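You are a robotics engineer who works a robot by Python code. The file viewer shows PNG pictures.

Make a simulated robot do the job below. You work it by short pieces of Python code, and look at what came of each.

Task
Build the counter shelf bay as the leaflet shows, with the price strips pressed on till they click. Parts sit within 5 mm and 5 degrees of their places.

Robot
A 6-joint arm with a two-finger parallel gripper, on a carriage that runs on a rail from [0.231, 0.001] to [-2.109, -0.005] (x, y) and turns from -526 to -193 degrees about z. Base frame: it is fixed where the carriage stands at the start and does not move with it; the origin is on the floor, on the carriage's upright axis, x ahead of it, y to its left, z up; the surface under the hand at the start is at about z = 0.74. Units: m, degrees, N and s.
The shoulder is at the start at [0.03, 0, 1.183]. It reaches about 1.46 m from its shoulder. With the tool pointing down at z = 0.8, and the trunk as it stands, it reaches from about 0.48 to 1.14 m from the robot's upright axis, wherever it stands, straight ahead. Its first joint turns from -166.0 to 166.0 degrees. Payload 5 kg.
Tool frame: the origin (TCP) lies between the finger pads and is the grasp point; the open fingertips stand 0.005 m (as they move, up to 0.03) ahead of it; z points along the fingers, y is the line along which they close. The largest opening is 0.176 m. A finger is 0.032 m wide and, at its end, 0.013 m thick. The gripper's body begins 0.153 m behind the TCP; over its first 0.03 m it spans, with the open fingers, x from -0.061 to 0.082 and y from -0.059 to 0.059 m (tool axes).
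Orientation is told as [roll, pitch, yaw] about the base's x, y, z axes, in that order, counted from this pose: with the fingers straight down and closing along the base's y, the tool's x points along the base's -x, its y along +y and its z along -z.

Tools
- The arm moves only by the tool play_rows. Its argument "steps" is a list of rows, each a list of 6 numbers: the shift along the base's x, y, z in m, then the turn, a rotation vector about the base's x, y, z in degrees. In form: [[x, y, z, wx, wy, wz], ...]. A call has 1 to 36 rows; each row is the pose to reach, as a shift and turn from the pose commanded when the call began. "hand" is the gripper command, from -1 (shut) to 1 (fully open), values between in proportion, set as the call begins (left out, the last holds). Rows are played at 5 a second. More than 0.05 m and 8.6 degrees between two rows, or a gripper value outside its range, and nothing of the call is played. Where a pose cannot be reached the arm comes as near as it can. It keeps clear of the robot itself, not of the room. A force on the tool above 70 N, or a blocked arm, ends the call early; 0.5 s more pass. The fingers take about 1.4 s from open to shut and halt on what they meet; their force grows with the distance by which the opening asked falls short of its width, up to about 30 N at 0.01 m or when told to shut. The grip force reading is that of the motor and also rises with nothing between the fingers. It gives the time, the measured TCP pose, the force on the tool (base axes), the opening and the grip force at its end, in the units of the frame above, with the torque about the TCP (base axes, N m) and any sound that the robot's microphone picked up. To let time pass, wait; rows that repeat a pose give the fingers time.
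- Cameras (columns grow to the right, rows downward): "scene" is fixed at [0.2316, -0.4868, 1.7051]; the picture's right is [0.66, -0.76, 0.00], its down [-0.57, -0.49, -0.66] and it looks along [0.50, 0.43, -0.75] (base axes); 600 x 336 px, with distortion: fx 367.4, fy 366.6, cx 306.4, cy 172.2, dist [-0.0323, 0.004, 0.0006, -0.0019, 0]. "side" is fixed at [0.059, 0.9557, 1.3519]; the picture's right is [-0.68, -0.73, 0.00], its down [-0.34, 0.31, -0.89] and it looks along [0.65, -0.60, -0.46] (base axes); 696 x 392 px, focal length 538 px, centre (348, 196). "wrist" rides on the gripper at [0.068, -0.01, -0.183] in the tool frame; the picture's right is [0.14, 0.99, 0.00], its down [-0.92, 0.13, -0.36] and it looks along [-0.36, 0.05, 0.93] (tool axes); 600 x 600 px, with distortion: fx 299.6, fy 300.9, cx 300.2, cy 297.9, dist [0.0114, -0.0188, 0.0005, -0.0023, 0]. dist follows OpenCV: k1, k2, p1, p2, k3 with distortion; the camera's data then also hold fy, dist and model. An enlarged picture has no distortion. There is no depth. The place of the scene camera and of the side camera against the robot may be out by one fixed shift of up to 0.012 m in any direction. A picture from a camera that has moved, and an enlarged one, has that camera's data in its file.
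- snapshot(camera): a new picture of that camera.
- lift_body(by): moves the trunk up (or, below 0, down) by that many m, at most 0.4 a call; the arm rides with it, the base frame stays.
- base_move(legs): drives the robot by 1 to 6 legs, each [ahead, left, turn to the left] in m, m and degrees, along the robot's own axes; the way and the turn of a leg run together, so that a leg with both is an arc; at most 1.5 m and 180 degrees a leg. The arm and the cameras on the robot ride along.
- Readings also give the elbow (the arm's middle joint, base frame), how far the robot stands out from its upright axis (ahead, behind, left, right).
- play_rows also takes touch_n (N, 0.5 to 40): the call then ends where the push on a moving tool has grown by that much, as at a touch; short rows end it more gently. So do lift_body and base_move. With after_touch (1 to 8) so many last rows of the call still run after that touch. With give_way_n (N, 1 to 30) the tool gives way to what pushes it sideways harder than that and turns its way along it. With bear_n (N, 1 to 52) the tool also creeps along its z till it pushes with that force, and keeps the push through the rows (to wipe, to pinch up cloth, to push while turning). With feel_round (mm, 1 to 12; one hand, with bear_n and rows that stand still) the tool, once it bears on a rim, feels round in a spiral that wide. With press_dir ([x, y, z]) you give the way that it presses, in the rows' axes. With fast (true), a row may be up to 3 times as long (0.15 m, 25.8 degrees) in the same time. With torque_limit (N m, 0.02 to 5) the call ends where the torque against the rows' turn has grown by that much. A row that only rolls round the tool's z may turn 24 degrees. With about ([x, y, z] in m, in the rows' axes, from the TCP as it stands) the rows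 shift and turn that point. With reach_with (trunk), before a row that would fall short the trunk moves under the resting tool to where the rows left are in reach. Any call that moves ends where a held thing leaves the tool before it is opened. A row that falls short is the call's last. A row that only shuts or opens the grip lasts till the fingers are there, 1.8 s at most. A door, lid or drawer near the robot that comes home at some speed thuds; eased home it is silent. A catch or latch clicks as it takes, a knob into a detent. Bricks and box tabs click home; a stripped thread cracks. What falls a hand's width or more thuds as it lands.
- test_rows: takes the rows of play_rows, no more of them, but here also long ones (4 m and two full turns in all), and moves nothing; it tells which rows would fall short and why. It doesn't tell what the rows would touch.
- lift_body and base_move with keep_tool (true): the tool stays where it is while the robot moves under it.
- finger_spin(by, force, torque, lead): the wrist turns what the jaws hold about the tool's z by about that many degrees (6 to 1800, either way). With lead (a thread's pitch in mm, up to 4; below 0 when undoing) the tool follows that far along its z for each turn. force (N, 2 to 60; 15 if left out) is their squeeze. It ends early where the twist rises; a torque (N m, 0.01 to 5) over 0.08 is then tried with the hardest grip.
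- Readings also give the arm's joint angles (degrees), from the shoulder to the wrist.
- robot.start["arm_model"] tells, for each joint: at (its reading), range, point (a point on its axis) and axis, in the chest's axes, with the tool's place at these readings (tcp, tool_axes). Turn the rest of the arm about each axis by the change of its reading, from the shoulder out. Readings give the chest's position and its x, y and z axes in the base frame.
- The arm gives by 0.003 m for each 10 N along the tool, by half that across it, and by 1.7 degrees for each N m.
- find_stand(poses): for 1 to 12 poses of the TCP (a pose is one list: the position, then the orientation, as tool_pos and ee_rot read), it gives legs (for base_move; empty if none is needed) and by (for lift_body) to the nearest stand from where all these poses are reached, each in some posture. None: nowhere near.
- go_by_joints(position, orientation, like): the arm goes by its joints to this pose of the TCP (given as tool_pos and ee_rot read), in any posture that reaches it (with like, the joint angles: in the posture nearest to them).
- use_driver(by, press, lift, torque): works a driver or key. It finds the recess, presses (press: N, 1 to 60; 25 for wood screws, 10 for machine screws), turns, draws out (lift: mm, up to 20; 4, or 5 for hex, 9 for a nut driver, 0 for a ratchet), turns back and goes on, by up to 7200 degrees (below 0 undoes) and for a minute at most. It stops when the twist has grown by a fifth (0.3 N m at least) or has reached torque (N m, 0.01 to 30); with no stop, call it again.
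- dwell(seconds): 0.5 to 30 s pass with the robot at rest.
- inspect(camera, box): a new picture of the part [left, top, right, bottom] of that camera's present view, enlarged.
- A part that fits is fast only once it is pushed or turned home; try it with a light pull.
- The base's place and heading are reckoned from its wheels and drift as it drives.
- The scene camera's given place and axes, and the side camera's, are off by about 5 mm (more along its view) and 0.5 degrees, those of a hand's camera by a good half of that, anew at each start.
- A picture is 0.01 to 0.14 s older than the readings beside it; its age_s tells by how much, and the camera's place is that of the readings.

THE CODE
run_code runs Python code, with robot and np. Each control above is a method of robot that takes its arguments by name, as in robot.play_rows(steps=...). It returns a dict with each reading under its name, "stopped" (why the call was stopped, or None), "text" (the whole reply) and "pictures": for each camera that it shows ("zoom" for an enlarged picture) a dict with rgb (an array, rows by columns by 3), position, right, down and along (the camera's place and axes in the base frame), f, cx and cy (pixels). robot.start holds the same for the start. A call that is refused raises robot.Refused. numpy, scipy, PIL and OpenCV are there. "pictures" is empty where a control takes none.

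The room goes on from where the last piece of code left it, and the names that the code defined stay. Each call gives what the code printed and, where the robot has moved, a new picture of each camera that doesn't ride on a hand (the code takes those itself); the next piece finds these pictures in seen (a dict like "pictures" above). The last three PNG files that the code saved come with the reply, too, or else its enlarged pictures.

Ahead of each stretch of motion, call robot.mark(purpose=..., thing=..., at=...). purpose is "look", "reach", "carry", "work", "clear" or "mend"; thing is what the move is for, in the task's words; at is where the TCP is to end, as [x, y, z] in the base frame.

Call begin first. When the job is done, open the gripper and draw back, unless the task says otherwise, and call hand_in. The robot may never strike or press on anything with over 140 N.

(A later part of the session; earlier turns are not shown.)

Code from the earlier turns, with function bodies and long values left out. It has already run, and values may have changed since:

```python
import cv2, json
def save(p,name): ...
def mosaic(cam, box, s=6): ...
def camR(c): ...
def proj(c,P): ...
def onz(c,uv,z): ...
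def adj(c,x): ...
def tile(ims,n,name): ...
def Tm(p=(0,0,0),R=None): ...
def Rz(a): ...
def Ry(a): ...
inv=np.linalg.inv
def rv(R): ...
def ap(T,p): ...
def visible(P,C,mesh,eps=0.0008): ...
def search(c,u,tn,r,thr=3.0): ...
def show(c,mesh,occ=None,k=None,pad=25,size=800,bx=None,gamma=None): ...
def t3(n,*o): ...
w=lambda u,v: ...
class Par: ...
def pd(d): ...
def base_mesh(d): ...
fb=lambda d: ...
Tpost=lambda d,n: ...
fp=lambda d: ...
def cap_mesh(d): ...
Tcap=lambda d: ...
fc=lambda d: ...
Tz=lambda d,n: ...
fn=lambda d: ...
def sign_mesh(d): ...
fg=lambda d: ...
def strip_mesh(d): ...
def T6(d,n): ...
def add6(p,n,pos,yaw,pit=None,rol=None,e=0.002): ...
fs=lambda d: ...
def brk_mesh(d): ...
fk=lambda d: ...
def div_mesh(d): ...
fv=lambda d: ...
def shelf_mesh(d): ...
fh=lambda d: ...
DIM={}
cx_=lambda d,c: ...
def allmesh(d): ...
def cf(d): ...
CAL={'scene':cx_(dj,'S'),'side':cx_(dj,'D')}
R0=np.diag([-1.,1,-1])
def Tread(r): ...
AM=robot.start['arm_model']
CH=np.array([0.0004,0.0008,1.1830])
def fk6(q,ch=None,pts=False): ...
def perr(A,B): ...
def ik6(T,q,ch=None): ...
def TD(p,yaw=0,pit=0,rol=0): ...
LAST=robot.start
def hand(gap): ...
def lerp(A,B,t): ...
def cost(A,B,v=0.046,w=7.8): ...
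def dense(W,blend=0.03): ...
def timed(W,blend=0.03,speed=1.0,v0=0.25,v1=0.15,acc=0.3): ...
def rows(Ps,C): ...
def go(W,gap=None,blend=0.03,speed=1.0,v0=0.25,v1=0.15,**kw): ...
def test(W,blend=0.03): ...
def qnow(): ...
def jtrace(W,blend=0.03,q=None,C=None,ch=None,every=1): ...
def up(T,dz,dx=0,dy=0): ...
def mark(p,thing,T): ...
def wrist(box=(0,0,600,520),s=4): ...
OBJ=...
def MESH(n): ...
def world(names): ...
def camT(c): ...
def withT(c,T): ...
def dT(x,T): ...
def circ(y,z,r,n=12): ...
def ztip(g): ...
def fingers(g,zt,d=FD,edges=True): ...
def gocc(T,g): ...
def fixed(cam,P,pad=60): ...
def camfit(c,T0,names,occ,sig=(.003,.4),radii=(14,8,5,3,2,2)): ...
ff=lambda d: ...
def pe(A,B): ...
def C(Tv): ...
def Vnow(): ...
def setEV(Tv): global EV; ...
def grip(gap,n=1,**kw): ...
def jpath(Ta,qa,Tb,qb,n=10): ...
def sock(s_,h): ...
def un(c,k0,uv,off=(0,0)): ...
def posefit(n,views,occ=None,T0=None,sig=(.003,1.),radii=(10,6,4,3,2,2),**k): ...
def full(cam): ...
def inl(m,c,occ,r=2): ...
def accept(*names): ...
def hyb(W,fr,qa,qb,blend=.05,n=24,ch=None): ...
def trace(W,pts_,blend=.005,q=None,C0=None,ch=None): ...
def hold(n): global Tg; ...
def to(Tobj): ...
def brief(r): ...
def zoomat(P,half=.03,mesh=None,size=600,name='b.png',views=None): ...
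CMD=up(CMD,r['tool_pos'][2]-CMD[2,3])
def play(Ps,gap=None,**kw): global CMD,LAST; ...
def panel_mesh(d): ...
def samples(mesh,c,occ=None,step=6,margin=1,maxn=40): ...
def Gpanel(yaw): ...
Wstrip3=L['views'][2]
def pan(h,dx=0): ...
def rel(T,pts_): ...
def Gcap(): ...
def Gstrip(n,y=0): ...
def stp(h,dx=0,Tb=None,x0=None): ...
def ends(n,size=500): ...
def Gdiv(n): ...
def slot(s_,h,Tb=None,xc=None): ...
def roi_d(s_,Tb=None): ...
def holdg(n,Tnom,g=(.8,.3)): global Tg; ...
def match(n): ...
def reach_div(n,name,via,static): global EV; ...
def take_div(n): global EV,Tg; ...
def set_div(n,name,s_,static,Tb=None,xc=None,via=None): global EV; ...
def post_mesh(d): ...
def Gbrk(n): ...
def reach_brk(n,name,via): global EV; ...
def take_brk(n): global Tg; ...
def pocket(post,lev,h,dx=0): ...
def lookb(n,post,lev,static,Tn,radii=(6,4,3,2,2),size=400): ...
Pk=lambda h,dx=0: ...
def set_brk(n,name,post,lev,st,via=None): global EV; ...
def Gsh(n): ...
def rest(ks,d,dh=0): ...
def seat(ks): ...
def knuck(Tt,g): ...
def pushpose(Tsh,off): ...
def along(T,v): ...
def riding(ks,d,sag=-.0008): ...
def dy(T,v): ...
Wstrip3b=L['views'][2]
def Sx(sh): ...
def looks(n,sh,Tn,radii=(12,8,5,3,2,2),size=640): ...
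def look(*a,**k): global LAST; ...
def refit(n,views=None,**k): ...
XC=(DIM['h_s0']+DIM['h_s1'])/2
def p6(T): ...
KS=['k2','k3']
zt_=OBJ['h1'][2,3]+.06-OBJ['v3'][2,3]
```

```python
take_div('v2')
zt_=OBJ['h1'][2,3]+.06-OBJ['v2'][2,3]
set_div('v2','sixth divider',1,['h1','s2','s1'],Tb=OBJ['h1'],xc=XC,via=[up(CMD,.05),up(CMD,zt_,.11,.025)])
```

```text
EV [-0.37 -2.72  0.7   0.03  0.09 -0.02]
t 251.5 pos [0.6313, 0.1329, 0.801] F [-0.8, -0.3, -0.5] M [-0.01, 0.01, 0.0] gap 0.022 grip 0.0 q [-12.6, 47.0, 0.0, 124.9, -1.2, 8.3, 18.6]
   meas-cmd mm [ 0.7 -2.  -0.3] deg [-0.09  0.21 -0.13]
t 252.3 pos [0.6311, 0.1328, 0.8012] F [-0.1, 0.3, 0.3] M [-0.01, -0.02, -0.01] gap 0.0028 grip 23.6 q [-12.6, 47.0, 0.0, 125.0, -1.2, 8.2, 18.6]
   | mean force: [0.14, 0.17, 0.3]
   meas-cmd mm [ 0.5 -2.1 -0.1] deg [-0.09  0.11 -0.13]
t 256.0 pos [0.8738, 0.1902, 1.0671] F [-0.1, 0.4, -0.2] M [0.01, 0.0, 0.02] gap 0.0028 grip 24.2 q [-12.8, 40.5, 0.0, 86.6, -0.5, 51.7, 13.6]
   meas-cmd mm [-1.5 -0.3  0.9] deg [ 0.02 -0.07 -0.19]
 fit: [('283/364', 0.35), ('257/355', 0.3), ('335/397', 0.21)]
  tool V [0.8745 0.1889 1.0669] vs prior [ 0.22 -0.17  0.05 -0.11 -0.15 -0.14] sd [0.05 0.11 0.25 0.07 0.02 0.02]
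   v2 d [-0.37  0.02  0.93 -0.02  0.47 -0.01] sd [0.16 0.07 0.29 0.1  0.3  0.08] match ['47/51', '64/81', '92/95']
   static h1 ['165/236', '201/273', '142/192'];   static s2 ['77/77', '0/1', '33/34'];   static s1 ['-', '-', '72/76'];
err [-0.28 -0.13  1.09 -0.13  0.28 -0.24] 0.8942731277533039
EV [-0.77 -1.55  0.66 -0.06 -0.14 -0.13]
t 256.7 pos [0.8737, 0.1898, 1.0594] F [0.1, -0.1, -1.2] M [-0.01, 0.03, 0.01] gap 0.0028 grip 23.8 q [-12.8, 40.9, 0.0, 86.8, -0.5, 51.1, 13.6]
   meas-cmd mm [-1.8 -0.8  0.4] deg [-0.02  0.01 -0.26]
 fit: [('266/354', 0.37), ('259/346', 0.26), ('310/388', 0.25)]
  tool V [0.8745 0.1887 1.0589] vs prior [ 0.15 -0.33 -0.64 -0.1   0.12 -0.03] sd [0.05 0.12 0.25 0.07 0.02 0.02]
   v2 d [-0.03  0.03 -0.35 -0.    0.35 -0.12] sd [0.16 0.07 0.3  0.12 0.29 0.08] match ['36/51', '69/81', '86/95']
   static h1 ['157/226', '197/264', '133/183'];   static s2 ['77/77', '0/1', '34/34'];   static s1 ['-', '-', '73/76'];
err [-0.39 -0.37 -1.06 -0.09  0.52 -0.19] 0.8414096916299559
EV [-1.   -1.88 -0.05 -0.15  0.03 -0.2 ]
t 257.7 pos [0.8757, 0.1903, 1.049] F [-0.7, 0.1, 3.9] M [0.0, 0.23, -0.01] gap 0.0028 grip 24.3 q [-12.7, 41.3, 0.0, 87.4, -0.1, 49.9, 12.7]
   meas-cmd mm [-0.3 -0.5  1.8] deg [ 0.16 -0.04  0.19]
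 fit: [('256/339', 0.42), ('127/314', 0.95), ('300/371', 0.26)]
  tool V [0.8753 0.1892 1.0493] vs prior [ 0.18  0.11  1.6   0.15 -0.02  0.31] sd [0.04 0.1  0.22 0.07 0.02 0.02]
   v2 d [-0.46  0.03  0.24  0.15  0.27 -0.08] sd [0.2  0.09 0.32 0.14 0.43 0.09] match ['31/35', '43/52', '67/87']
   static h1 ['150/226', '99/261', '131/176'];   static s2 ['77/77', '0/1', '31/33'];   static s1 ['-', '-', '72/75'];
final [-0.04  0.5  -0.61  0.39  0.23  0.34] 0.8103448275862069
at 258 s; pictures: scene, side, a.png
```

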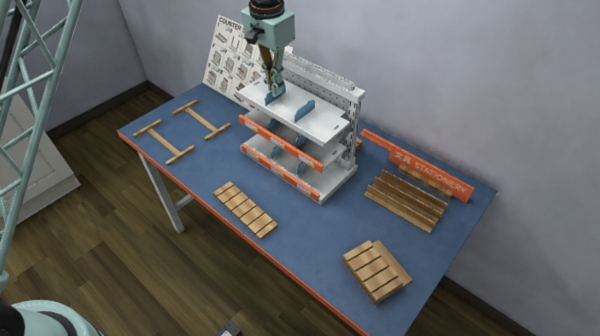

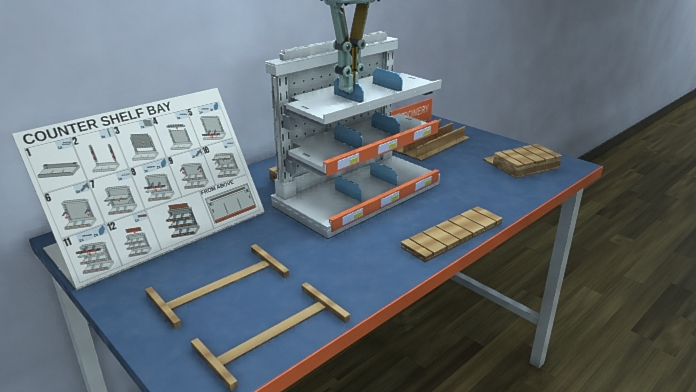

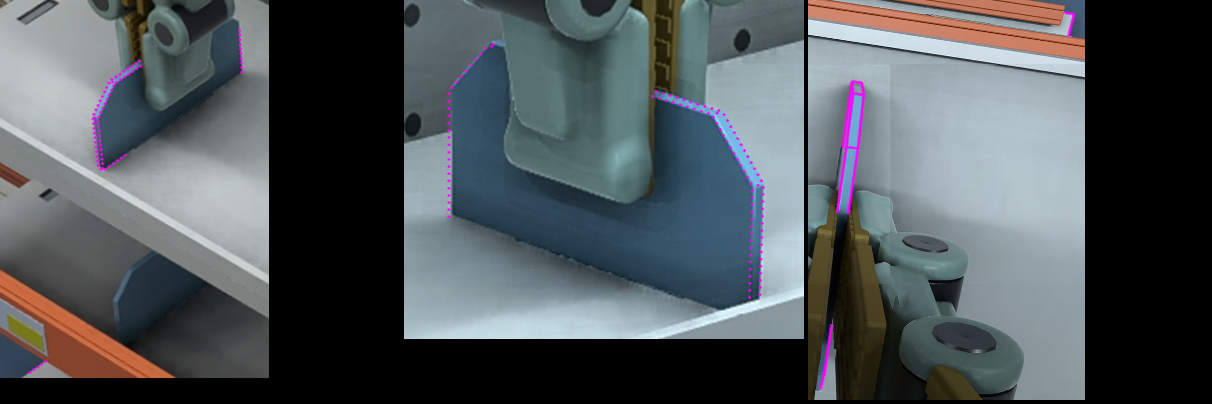

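```python
RFD=np.array([[0,0,1.],[0,-1,0],[1,0,0]])
OBJ['s3']=Tm([1.196,-.14,.7407],Rz(-.5)@RFD)
P=world(['s3','sign']).V
cs=fixed('scene',P,30); cd=fixed('side',P,30)
tile([show(c,world(['s3','sign']),world(['s3','sign','base','B','panel']),size=900) for c in (cs,cd,Wstrip3,Wstrip3b)],2,'a.png')
```

```text
at 258 s; pictures: a.png
```

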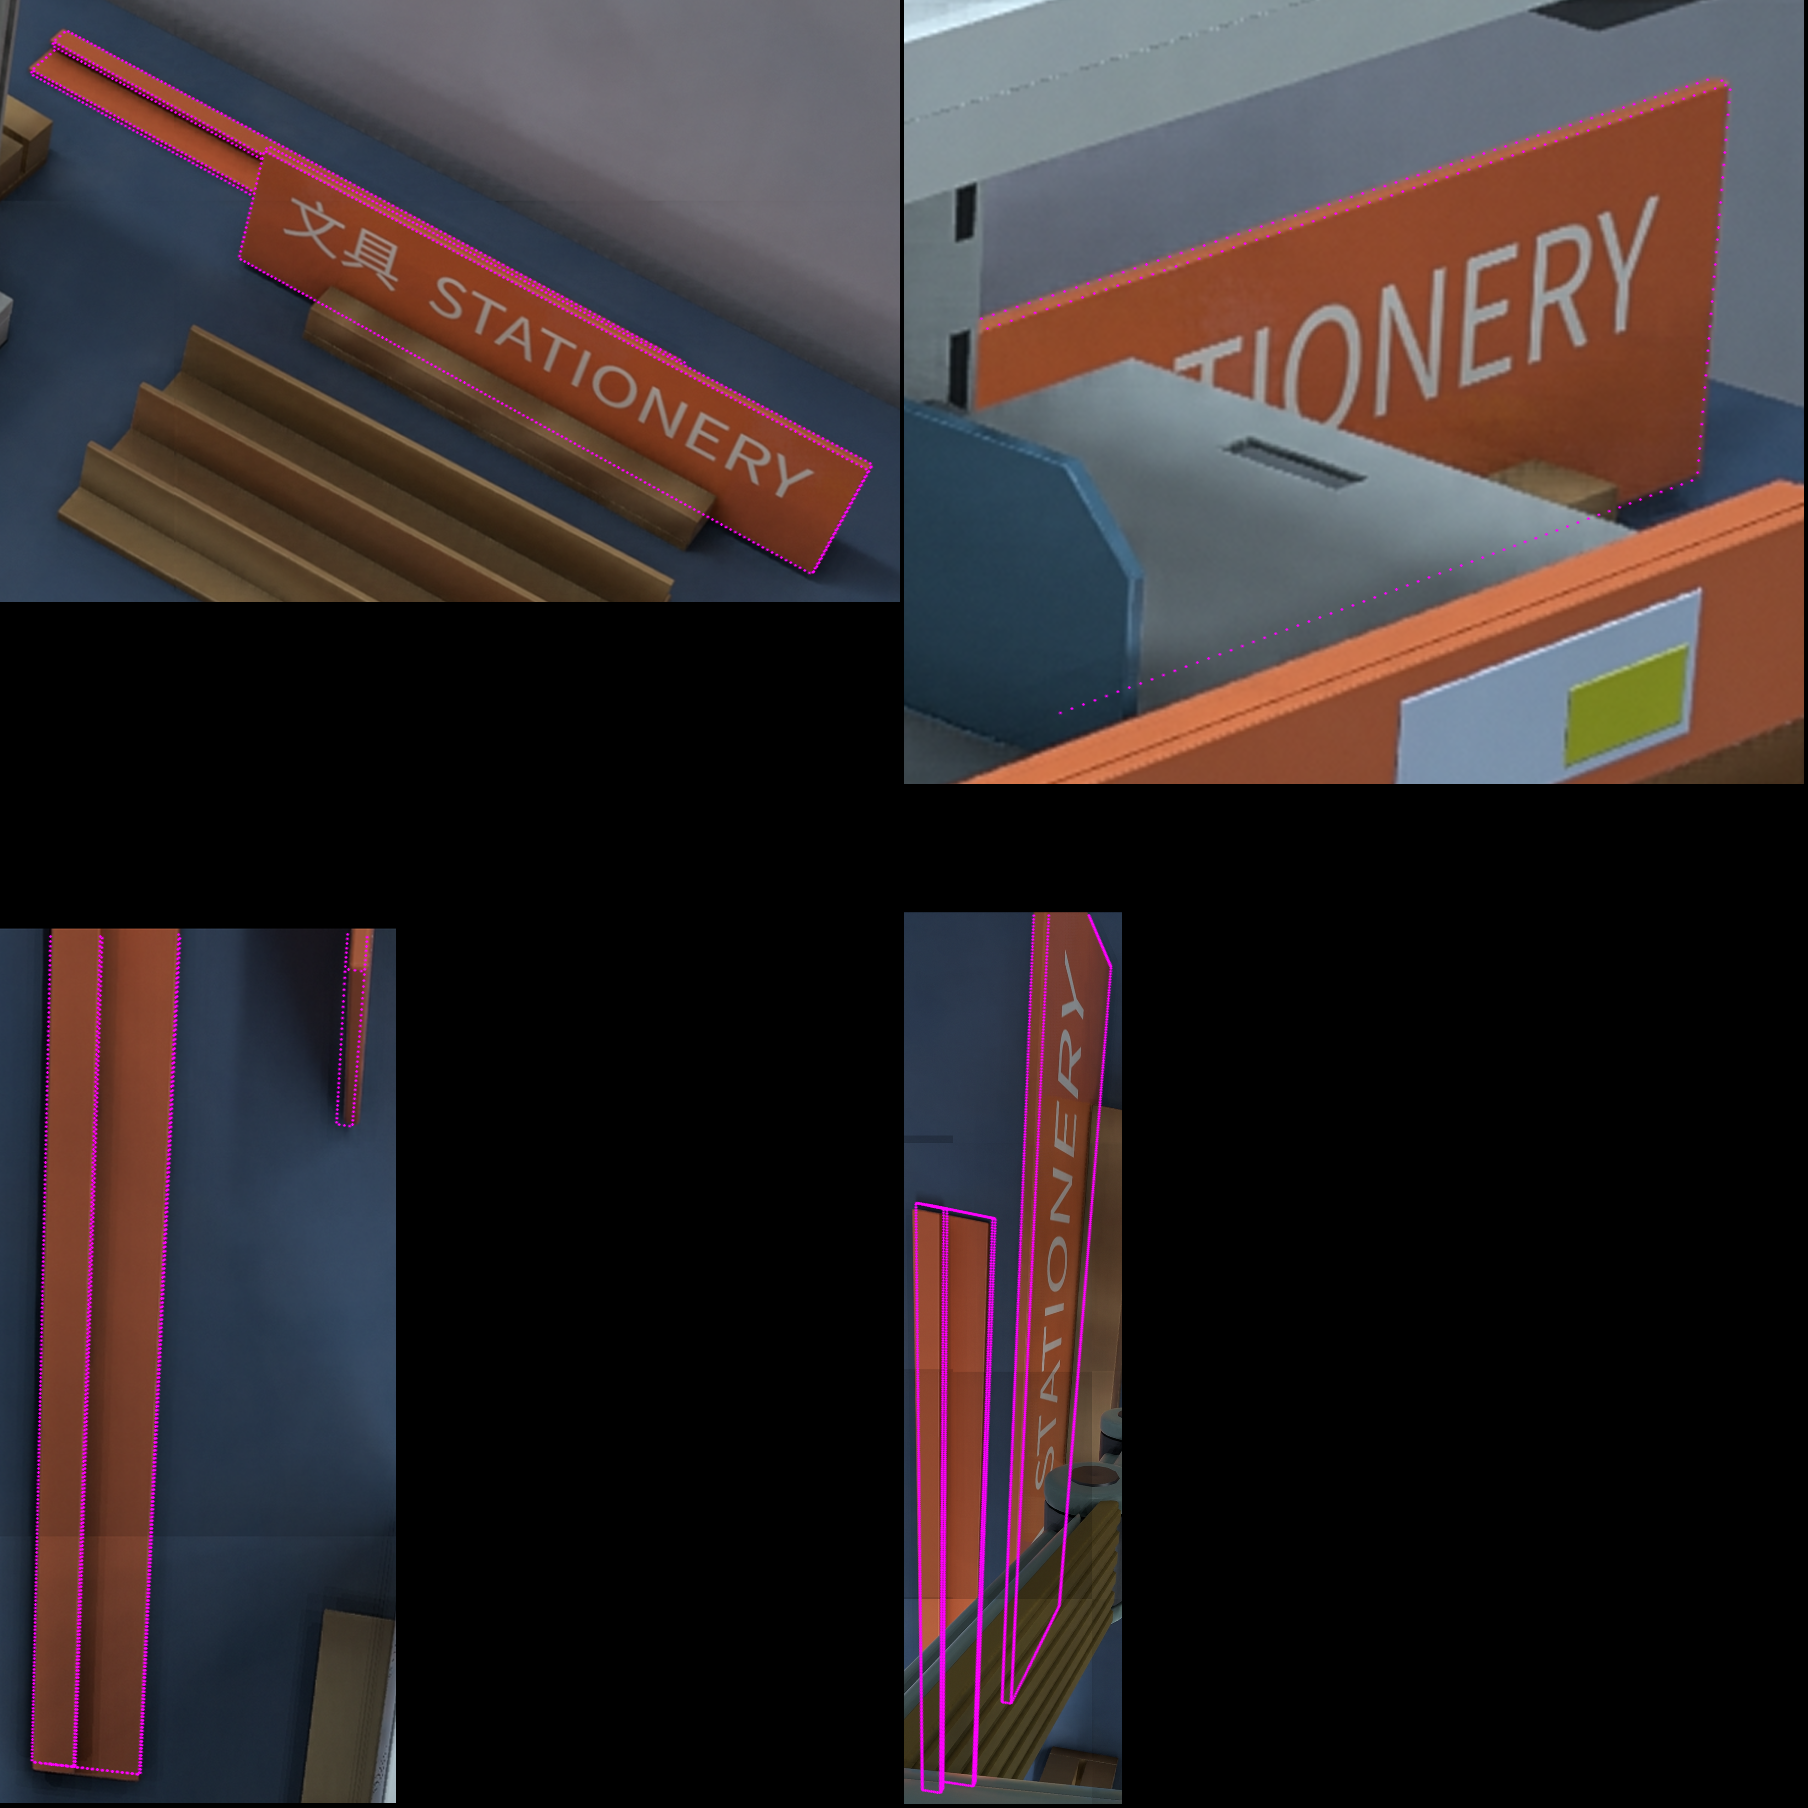

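```python
occ_=world(['sign','base','B','panel'])
OBJ['s3']=posefit('s3',[cs,Wstrip3,Wstrip3b],occ_,sig=[.003,.003,.0005,.1,2,1])
print(p6(OBJ['s3']@Tm([0,0,0],RFD.T)))
cS=full('scene'); cD=full('side')
def lines(c,x):
    out=[]
    for z in (0,.1,.7407):
        P=np.c_[np.full(200,x),np.linspace(-1.5,2.5,200),np.full(200,z)]
        ok=(P-c['position'])@camR(c)[2]>.2
        out.append(proj(c,P[ok]))
    return np.vstack(out)
ims=[]
for c in (cS,cD):
    im=c['rgb'].copy(); k=950/im.shape[1]; im=cv2.resize(im,None,fx=k,fy=k,interpolation=cv2.INTER_AREA)
    im=(255*(im/255.)**.6).astype(np.uint8)
    for x,col in((1.25,(255,0,0)),(1.30,(0,255,0)),(1.35,(0,128,255))):
        for p in lines(c,x):
            if abs(p).max()<1e4: cv2.circle(im,(int(p[0]*k),int(p[1]*k)),1,col,-1)
    ims.append(im)
tile(ims,2,'a.png')
```

```text
fit: [('44/111', 1.13), ('58/140', 1.04), ('144/283', 0.55)]
   s3 moved [ 0.58  2.5  -0.02  0.01  1.81  0.29] sd [0.19 0.06 0.29 0.09 0.8  0.05]
[1.1966, -0.1375, 0.7407, 0.0, 1.81, -0.21]
at 258 s; pictures: a.png
```

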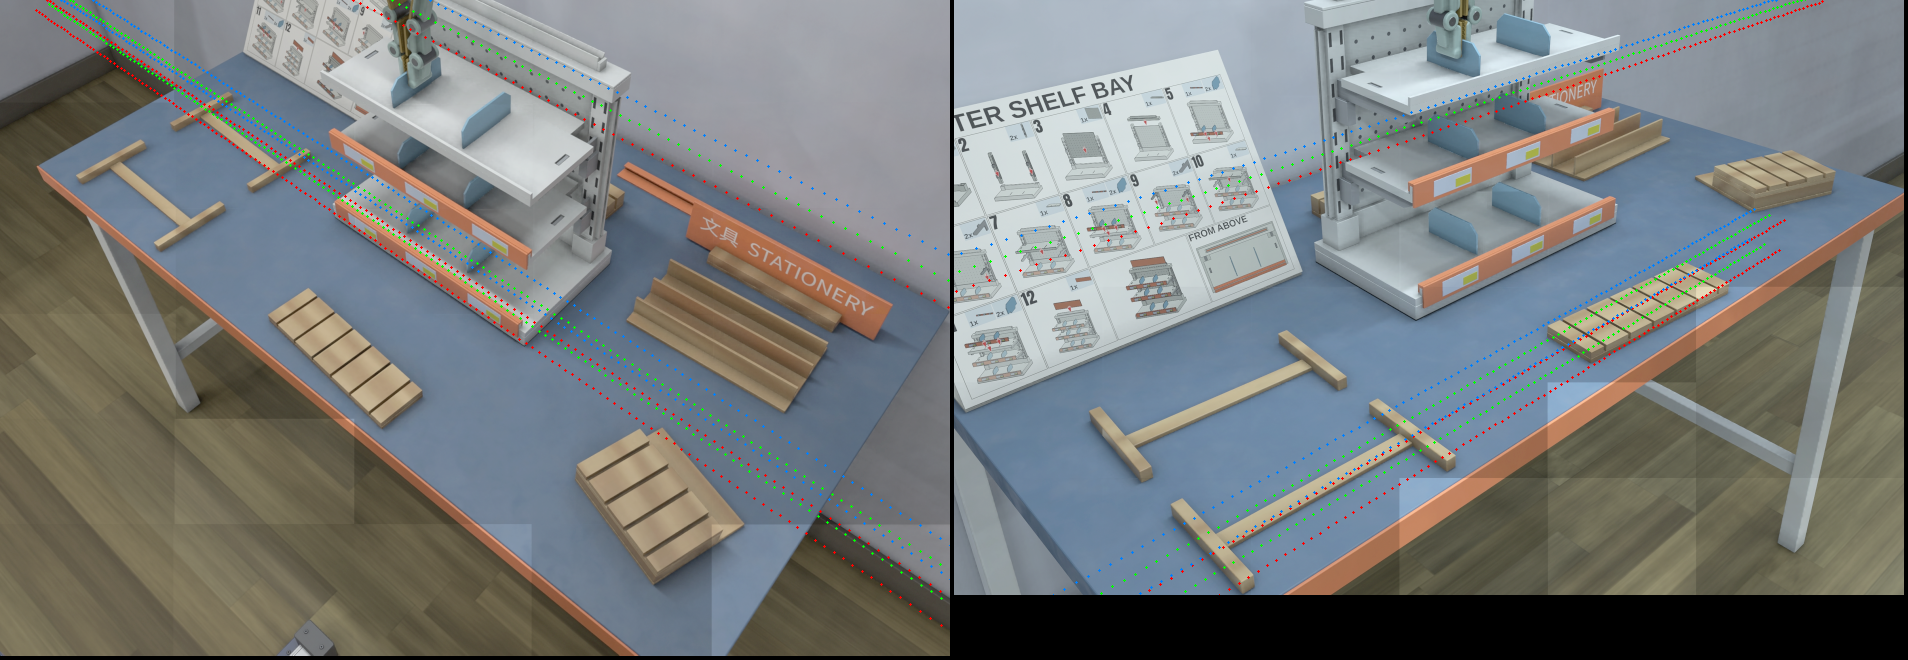

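```python
c=adj(mosaic('scene',[420,240,600,336]),CAL['scene'])
im=c['rgb']; k=1400/im.shape[1]; im=cv2.resize(im,None,fx=k,fy=k,interpolation=cv2.INTER_AREA); im=(255*(im/255.)**.5).astype(np.uint8)
for x,col in((1.25,(255,0,0)),(1.275,(255,255,0)),(1.30,(0,255,0)),(1.325,(0,128,255))):
    P=np.c_[np.full(60,x),np.linspace(-.8,.0,60),np.zeros(60)]
    for p in proj(c,P): cv2.circle(im,(int(p[0]*k),int(p[1]*k)),2,col,-1)
save(im,'a.png'); print(k,c['rgb'].shape)
print(AM['range'],AM['point'],AM['tcp'],AM['at'])
```

```text
1.2962962962962963 (576, 1080, 3)
[[-164.0, 164.0], [-84.0, 118.0], [0.0, 0.0], [2.0, 147.0], [-164.0, 164.0], [-115.0, 115.0], [-172.0, 172.0]] [[0.03, 0.0, -0.178], [0.03, 0.0, 0.0], [0.1274, -0.037, 0.1647], [0.3903, -0.1368, 0.5248], [0.5145, -0.1839, 0.441], [0.7111, -0.2585, 0.1999], [0.7111, -0.2585, 0.1299]] [0.7111, -0.2586, -0.1331] [20.79, 32.33, 0.0, 106.58, 0.0, 41.08, -20.79]
at 258 s; pictures: a.png
```

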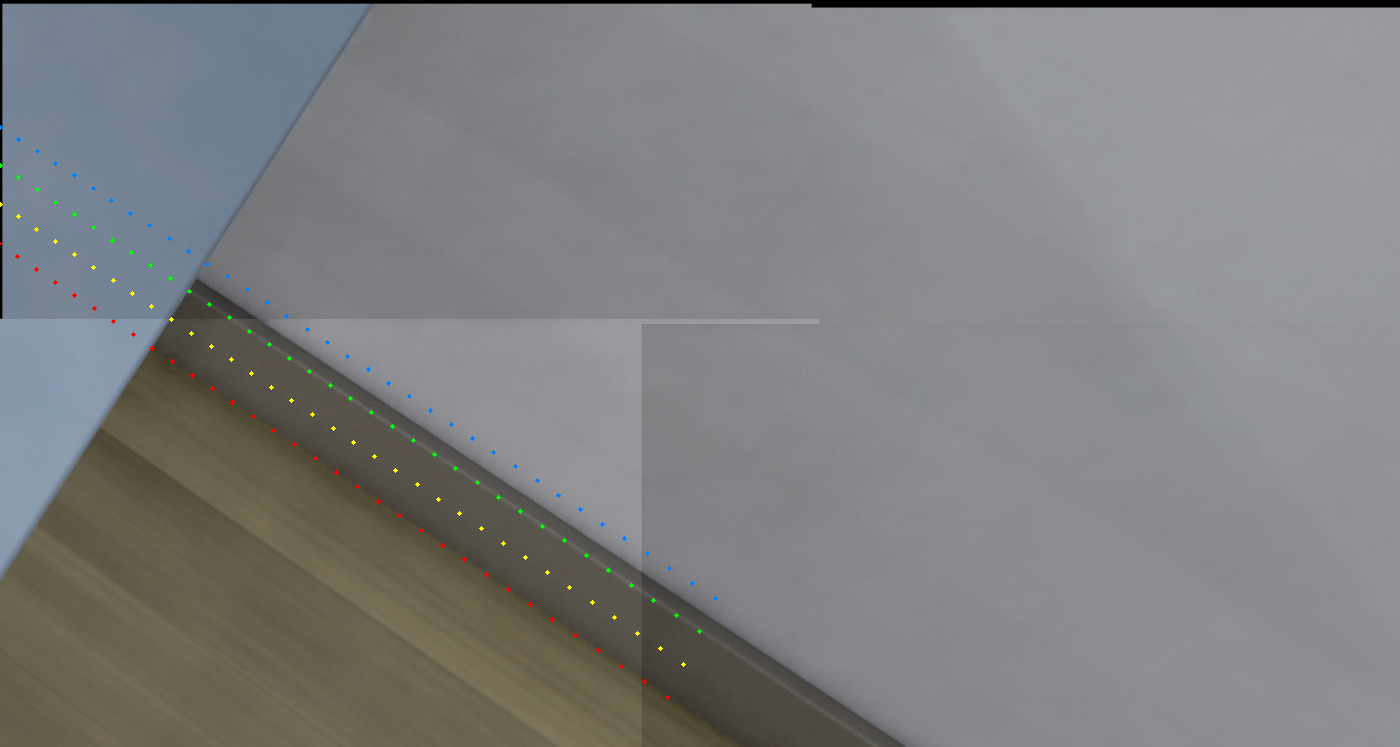

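```python
OBJ['s3']=Tm([1.1966,-.1375,.7407],Rz(-.25)@RFD)
def flat(T): return T@Tm([0,0,0],RFD.T)   # strip frame turned so that z is up (out of its back) and x points to its top edge
def Ghook(T,tilt=4,zn=.0054):
    R=Ry(-tilt); tip=np.array([-.006,0,zn+.006*np.sin(np.radians(tilt))])
    return flat(T)@Tm(tip+R@[0,0,ztip(.012)],R@Rz(-90)@R0)
G=Ghook(OBJ['s3']); print(G.round(3))
def segd(a,b,P):
    t=np.clip((P-a)@(b-a)/((b-a)@(b-a)),0,1); return np.linalg.norm(P-a-t[:,None]*(b-a),axis=1).min()
capP=np.vstack([world(['cap']).V]+[ap(OBJ['cap'],[[x,y,z]]) for x in(-.018,.018) for y in np.linspace(-.185,.185,20) for z in (.024,)])
for dx in (.09,.12,.15):
    ch=CH+[dx,0,0]; q,e_=ik6(G,[7,70,55,0,55,90],ch); T,Pj=fk6(q,ch,True); print(dx,q.round(1),e_<1e-5,'wrist',Pj[4].round(3),'forearm-cap',round(segd(Pj[3],Pj[4],capP),3))
def lying(xs=-.056,h=0): return OBJ['h1']@Tm([xs,0,DIM['v_h']+h],Rz(180)@RFD)
def Gside(T,tilt=10):
    # strip pivoted on its thin edge by tilt, then the usual top grip
    Tp=T@Tm([0,0,-.03])@Tm([0,0,0],Ry(tilt))@Tm([0,0,.03])
    return Tp,Tp@TD([DIM['s_d']/2,0,-.0105+ztip(.011)],-90)
Tp,G2=Gside(lying()); print(lying().round(3)); print(Tp.round(3)); print(G2.round(3))
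Tp2=Tp@TD([DIM['s_d']/2,0,-.0105+ztip(.011)],90); print(Tp2.round(3))
for dx in (0,-.04,-.07):
    ch=CH+[dx,0,0]
    for T in (Tp2,up(Tp2,0,-.04)):
        q,e_=ik6(T,[-15,35,140,0,-90,-90],ch); print(dx,q.round(1),e_<1e-5)
```

```text
[[ 0.004  0.998  0.07   1.189]
 [ 1.    -0.004 -0.    -0.137]
 [-0.     0.07  -0.998  0.775]
 [ 0.     0.     0.     1.   ]]
0.09 [ 7.5 73.3 49.7  0.6 53.  82.3] True wrist [ 1.165 -0.137  1.108] forearm-cap 0.131
0.12 [ 7.8 70.1 57.9  0.7 48.  82. ] True wrist [ 1.165 -0.137  1.108] forearm-cap 0.141
0.15 [ 8.  67.4 65.   0.8 43.6 81.7] True wrist [ 1.165 -0.137  1.108] forearm-cap 0.15
[[-0.019  0.002 -1.     0.837]
 [-0.     1.     0.002  0.129]
 [ 1.     0.    -0.019  1.044]
 [ 0.     0.     0.     1.   ]]
[[ 0.155  0.002 -0.988  0.837]
 [-0.001  1.     0.002  0.129]
 [ 0.988  0.     0.155  1.049]
 [ 0.     0.     0.     1.   ]]
[[ 0.002  0.155  0.988  0.82 ]
 [ 1.    -0.001 -0.002  0.129]
 [ 0.     0.988 -0.155  1.057]
 [ 0.     0.     0.     1.   ]]
[[-0.002 -0.155  0.988  0.82 ]
 [-1.     0.001 -0.002  0.129]
 [-0.    -0.988 -0.155  1.057]
 [ 0.     0.     0.     1.   ]]
0 [-15.6  48.5 141.6  15.5 -90.8 -87.3] True
0 [-17.   49.1 146.2  17.  -95.7 -85.5] True
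-0.04 [-14.4  48.3 136.9  14.4 -86.2 -88.7] True
-0.04 [-15.6  48.5 141.6  15.5 -90.8 -87.3] True
-0.07 [-13.7  48.4 133.4  13.7 -82.8 -89.5] True
-0.07 [-14.7  48.3 138.1  14.7 -87.3 -88.3] True
at 258 s; pictures: none, as the robot has not moved
```

```python
mark('clear','sixth divider',up(CMD,.04))
grip(.021)
EV=np.array([-.0007,-.0013,0,0,0,.05])
G=Ghook(OBJ['s3'])
Ta=Tm([.99,-.139,1.16],C(G)[:3,:3])
mark('reach','third price strip',C(G))
Wp=[up(CMD,.06,-.003),Tm([.885,.0,1.175],lerp(CMD,Ta,.55)[:3,:3]),Ta]
go(Wp,blend=[.04,.08],v0=.2)
def drive(dx,**k):
    global CMD,CH,LAST
    b=LAST; r=robot.base_move(legs=[[dx,0,0]],**k); LAST=r
    d=np.array(r['chest position'])-np.array(b['chest position']); d[2]=0
    dh=r['robot x, y, heading'][2]-b['robot x, y, heading'][2]
    print(r['text']); print('moved',d,dh)
    CH=CH+d; CMD=Tm(CMD[:3,3]+d,CMD[:3,:3]); e_=perr(CMD,Tread(r)); print('   meas-cmd mm',np.round(e_[:3]*1000,1),'deg',np.round(np.degrees(e_[3:]/.3),2))
    return r
r=drive(.12)
```

```text
t 258.9 pos [0.8756, 0.1902, 1.0492] F [-0.1, -0.2, 0.1] M [0.01, 0.03, -0.01] gap 0.0207 grip 0.0 q [-12.7, 41.2, 0.0, 87.6, -0.2, 49.7, 12.8]
   | mean force: [-0.17, 0.04, 0.59]
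   meas-cmd mm [-0.4 -0.6  2. ] deg [ 0.16 -0.14  0.19]
t 262.6 pos [0.9897, -0.1397, 1.159] F [-0.4, 0.4, 0.2] M [0.02, 0.01, 0.0] gap 0.0207 grip 0.1 q [8.6, 44.9, 0.0, 65.3, 0.9, 66.0, 81.3]
   meas-cmd mm [-0.3 -0.7 -1. ] deg [ 0.3 -0.  -0. ]
time: 264.2
tool_pos: [1.1096, -0.14, 1.1599]
ee_rot: [4.0, 0.1, -90.2]
wrist_force: [0.0, 0.1, -0.7]
wrist_torque: [-0.01, 0.03, -0.01]
finger_gap: 0.0207
finger_force: 0.1
joint angles: [8.6, 44.8, 0.0, 65.4, 0.8, 65.8, 81.3]
elbow: [0.6354, -0.0738, 1.6117]
trunk travel left (down, up): [-0.15, 0.2]
robot x, y, heading: [0.1197, -0.0025, 0.0]
stands out: [1.037, 2.459, 0.342, 0.247]
chest position: [0.1204, 0.001, 1.1824]
chest axes: [[1.0, 0.0, 0.0001], [0.0, 1.0, 0.0], [-0.0001, 0.0, 1.0]]
moved [0.12   0.0002 0.    ] -0.2
   meas-cmd mm [-0.4 -1.2 -0.1] deg [ 0.1 -0.   0.1]
at 264 s; pictures: scene, side
```

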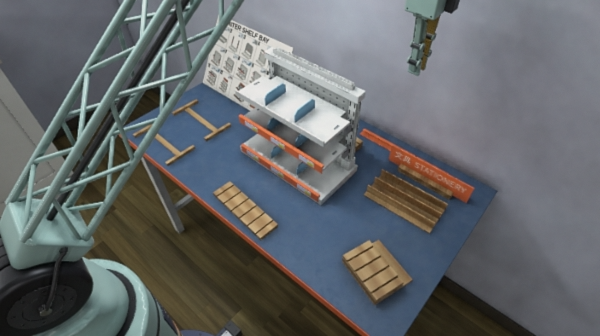

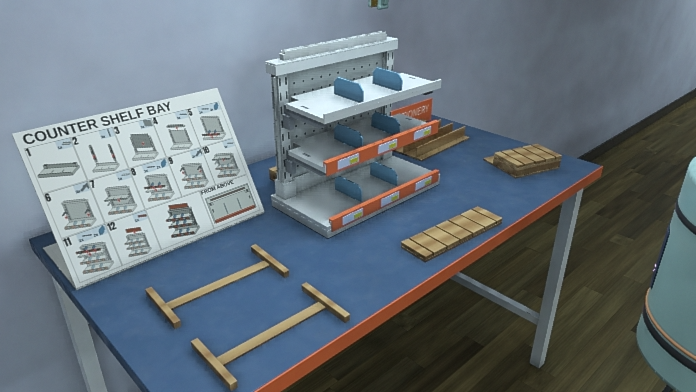

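```python
L=look(['s3','sign'],['base','cap','B','h1','s2'],sig=(.002,.7),wbox=(0,0,600,520),tsig=(.002,.3)); print(match('s3'),match('sign'))
save(cv2.resize(L['shots'][2]['rgb'],None,fx=.5,fy=.5,interpolation=cv2.INTER_AREA),'b.png')
print(p6(flat(L['P']['s3'])),pe(CMD,L['Tt']))
```

```text
fit: [('642/881', 0.25), ('942/1207', 0.45), ('890/1215', 0.55)]
  tool V [ 1.1092 -0.1423  1.1601] vs prior [-0.12 -2.01  0.11  0.03  0.07  0.06] sd [0.19 0.12 0.32 0.02 0.03 0.02]
   s3 d [ 0.1  -0.3  -0.46 -0.01 -0.27 -0.14] sd [0.21 0.29 0.33 0.15 0.59 0.07] match ['73/108', '-', '178/179']
   sign d [-0.37 -0.13  0.35  0.02 -0.13  0.01] sd [0.29 0.19 0.2  0.11 0.22 0.07] match ['101/156', '71/74', '87/115']
   static base ['62/64', '48/55', '214/245'];   static cap ['72/80', '267/277', '118/191'];   static B ['325/412', '113/127', '239/279'];   static h1 ['19/19', '311/421', '95/97'];   static s2 ['-', '172/253', '24/30'];
0.8745644599303136 0.7507246376811594
[1.1967, -0.1378, 0.7402, -0.01, -0.27, -0.39] [-0.79 -3.52  0.08  0.06  0.07  0.13]
at 264 s; pictures: a.png, b.png
```

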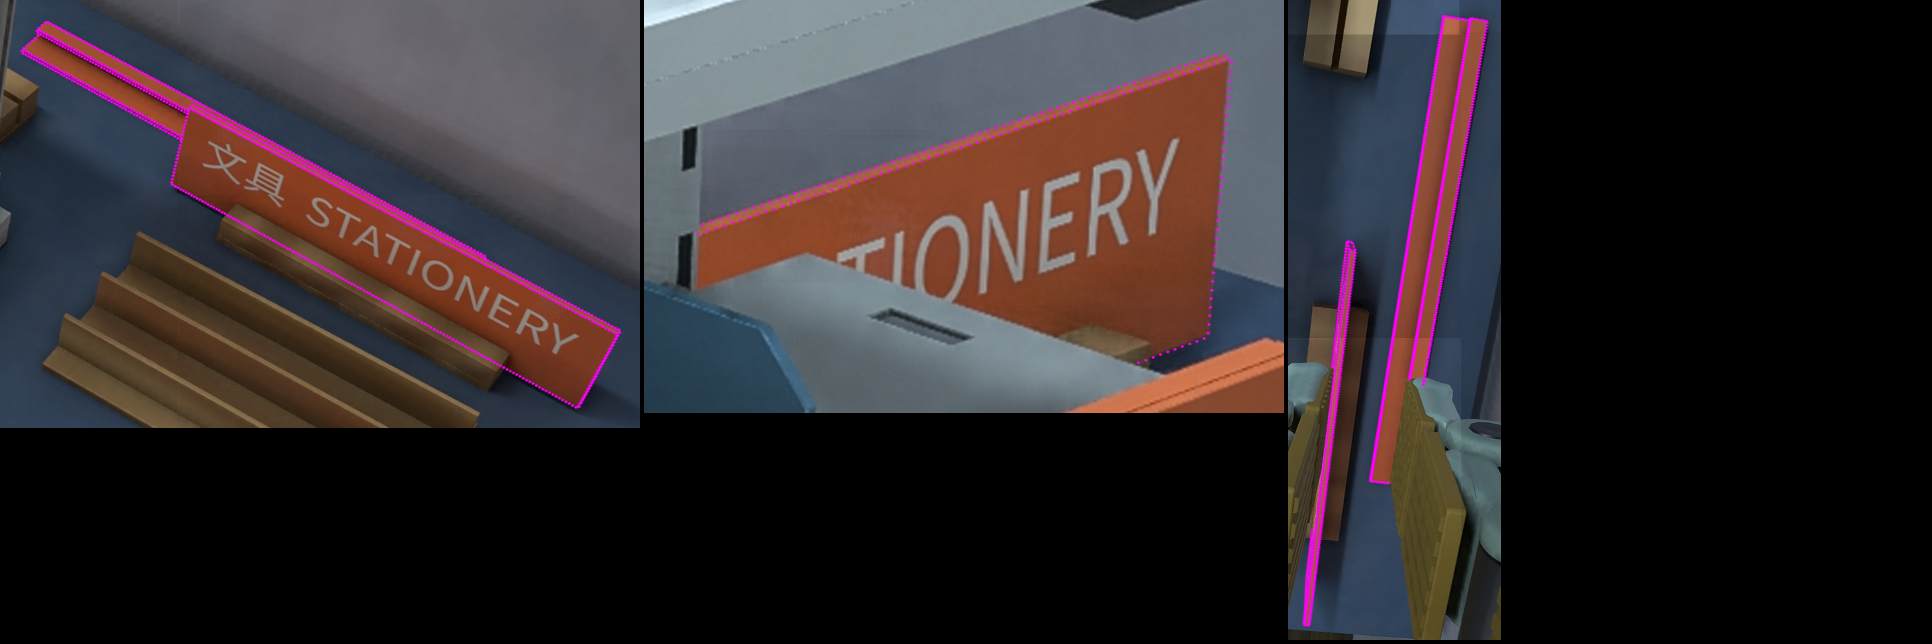

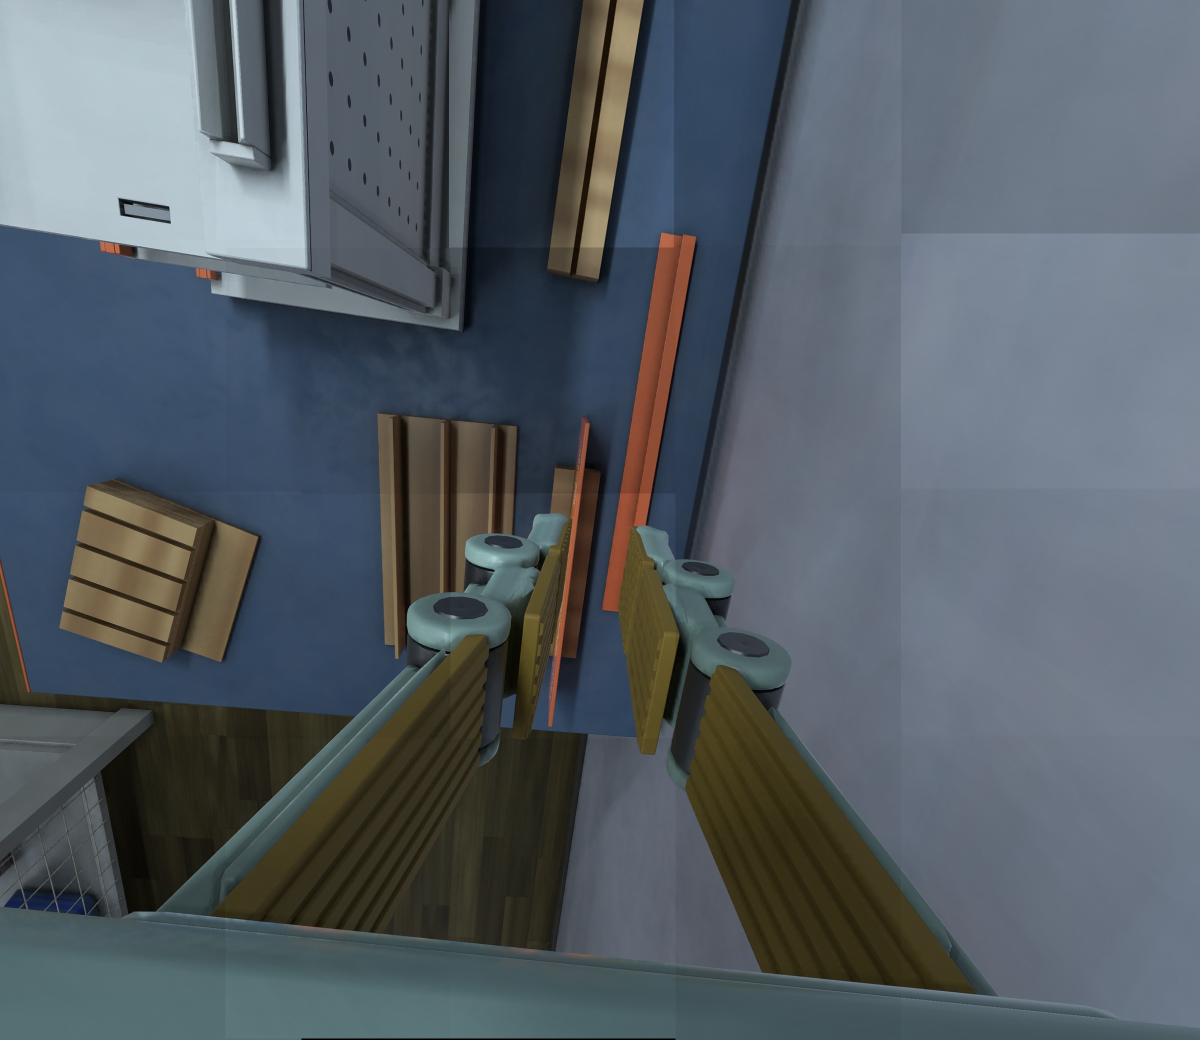

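```python
print('skirting',[onz(L['views'][2],np.array(u)*2.,0).round(3) for u in((576,737),(546,945))],'table edge',onz(L['views'][2],np.array([750,200])*2.,.7407).round(3))
setEV(L['Tt']); OBJ['sign']=L['P']['sign']
OBJ['s3']=Tm([1.1967,-.1378,.7407],Rz(-.39)@RFD)
G=Ghook(OBJ['s3'])
mark('reach','third price strip',C(G))
r=go([C(up(G,.13,-.006)),C(up(G,.018,-.0012))],blend=.06,speed=.8,v0=.2,v1=.08)
print([l for l in r['text'].split('\n') if 'stands out' in l])
L=look(['s3'],['base','sign','B'],sig=(.001,.001,.0003,.1,.3,.3),wbox=(100,0,500,520),tsig=(.0015,.3),roi=ap(OBJ['sign'],[[0,.15,.075],[0,-.15,0]])); print(match('s3'))
print(p6(flat(L['P']['s3'])),pe(up(G,.018,-.0012),L['Tt']))
```

```text
skirting [array([ 1.242, -0.989,  0.   ]), array([ 1.243, -1.754,  0.   ])] table edge [1.241 0.078 0.741]
EV [-0.79 -3.52  0.08  0.06  0.07  0.13]
t 267.2 pos [1.1872, -0.1364, 0.7935] F [0.4, -0.6, 1.4] M [0.0, -0.03, -0.02] gap 0.0207 grip 0.1 q [7.7, 68.8, 0.0, 58.6, 0.9, 48.6, 81.9]
   meas-cmd mm [-1.1 -2.2  0.2] deg [0.26 0.07 0.32]
['stands out: [1.115, 2.459, 0.342, 0.247]']
 fit: [('521/757', 0.29), ('152/174', 0.36), ('181/321', 0.48)]
  tool V [ 1.1866 -0.1379  0.7931] vs prior [-0.72 -0.3  -0.4  -0.08  0.11  0.17] sd [0.16 0.24 0.43 0.14 0.22 0.12]
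   s3 d [-0.06 -0.07 -0.25 -0.03 -0.08 -0.  ] sd [0.24 0.51 0.22 0.09 0.27 0.12] match ['67/103', '-', '130/155']
   static base ['54/64', '49/62', '-'];   static sign ['119/156', '70/74', '13/58'];   static B ['300/402', '38/38', '-'];
0.7635658914728682
[1.1966, -0.1379, 0.7405, -0.03, -0.08, -0.39] [-0.87 -0.13 -0.38 -0.02  0.11  0.23]
at 267 s; pictures: scene, side, a.png
```

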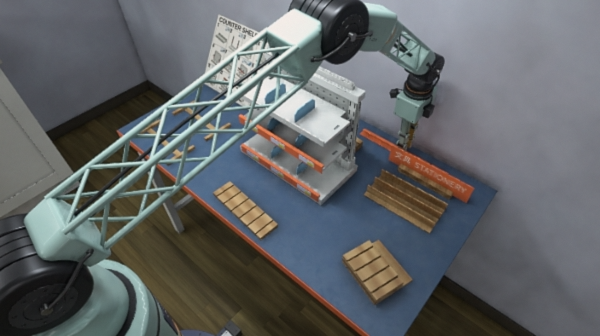

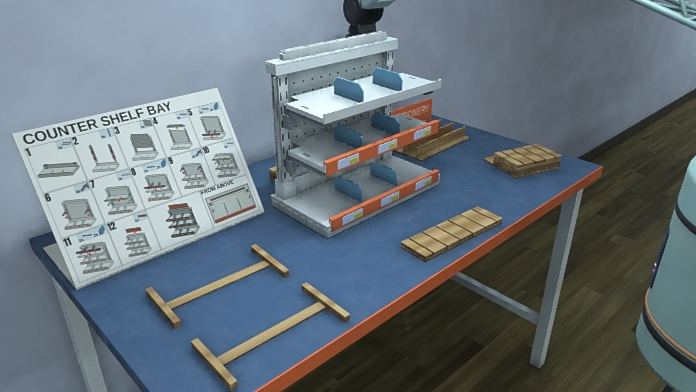

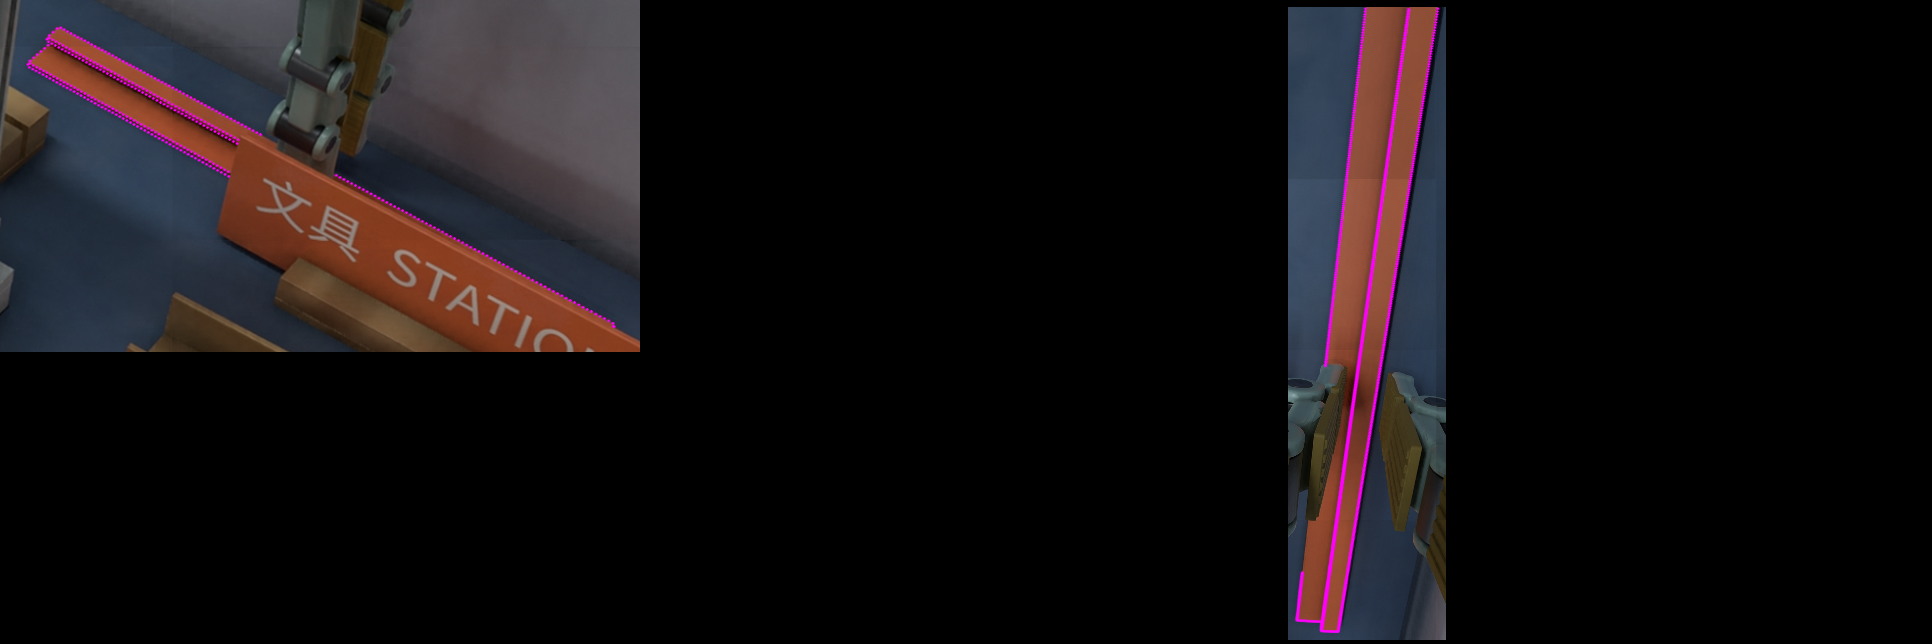

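```python
e_=perr(CMD,L['Tt']); EV=.25*EV+.75*np.r_[e_[:3],np.degrees(e_[3:]/.3)]
r=go([C(G)],speed=.12,v0=.06,v1=.03,touch_n=3)
kws=dict(wbox=(100,0,500,520),tsig=(.001,.25),roi=ap(OBJ['sign'],[[0,.15,.075],[0,-.15,0]]))
L=look(['s3'],['base','sign'],sig=(.001,.001,.0002,.1,.3,.3),radii=(6,4,3,2,2),size=400,**kws)
print(p6(flat(L['P']['s3'])),pe(G,L['Tt']))
g=LAST['finger_gap']; print('tips in strip frame',(ap(inv(flat(L['P']['s3']))@L['Tt'],[[0,-g/2,ztip(g)],[0,g/2,ztip(g)]])*1000).round(2))
w=wrist((230,230,370,370),6); save(w['rgb'],'b.png')
```

```text
t 268.5 pos [1.1905, -0.1366, 0.7749] F [0.2, -1.0, 0.2] M [0.0, -0.04, 0.01] gap 0.0207 grip 0.0 q [7.6, 70.2, 0.0, 57.6, 0.9, 48.3, 82.6]
   meas-cmd mm [ 0.4 -2.5 -0.7] deg [ 0.25  0.35 -0.01]
 fit: [('253/354', 0.23), ('113/136', 0.41), ('160/303', 0.48)]
  tool V [ 1.1888 -0.1377  0.7756] vs prior [-0.36 -0.1   0.36  0.03 -0.07 -0.14] sd [0.15 0.21 0.34 0.12 0.18 0.11]
   s3 d [-0.34 -0.16 -0.05 -0.01 -0.1   0.05] sd [0.2  0.52 0.17 0.09 0.26 0.12] match ['69/103', '-', '125/152']
   static base ['54/64', '48/62', '-'];   static sign ['124/156', '70/74', '22/67'];
[1.1964, -0.138, 0.7406, -0.01, -0.1, -0.34] [ 0.12  0.    0.2   0.09 -0.02 -0.23]
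tips in strip frame [[-15.81   0.26   4.86]
 [  4.84   0.16   6.27]]
at 268 s; pictures: scene, side, a.png, b.png
```

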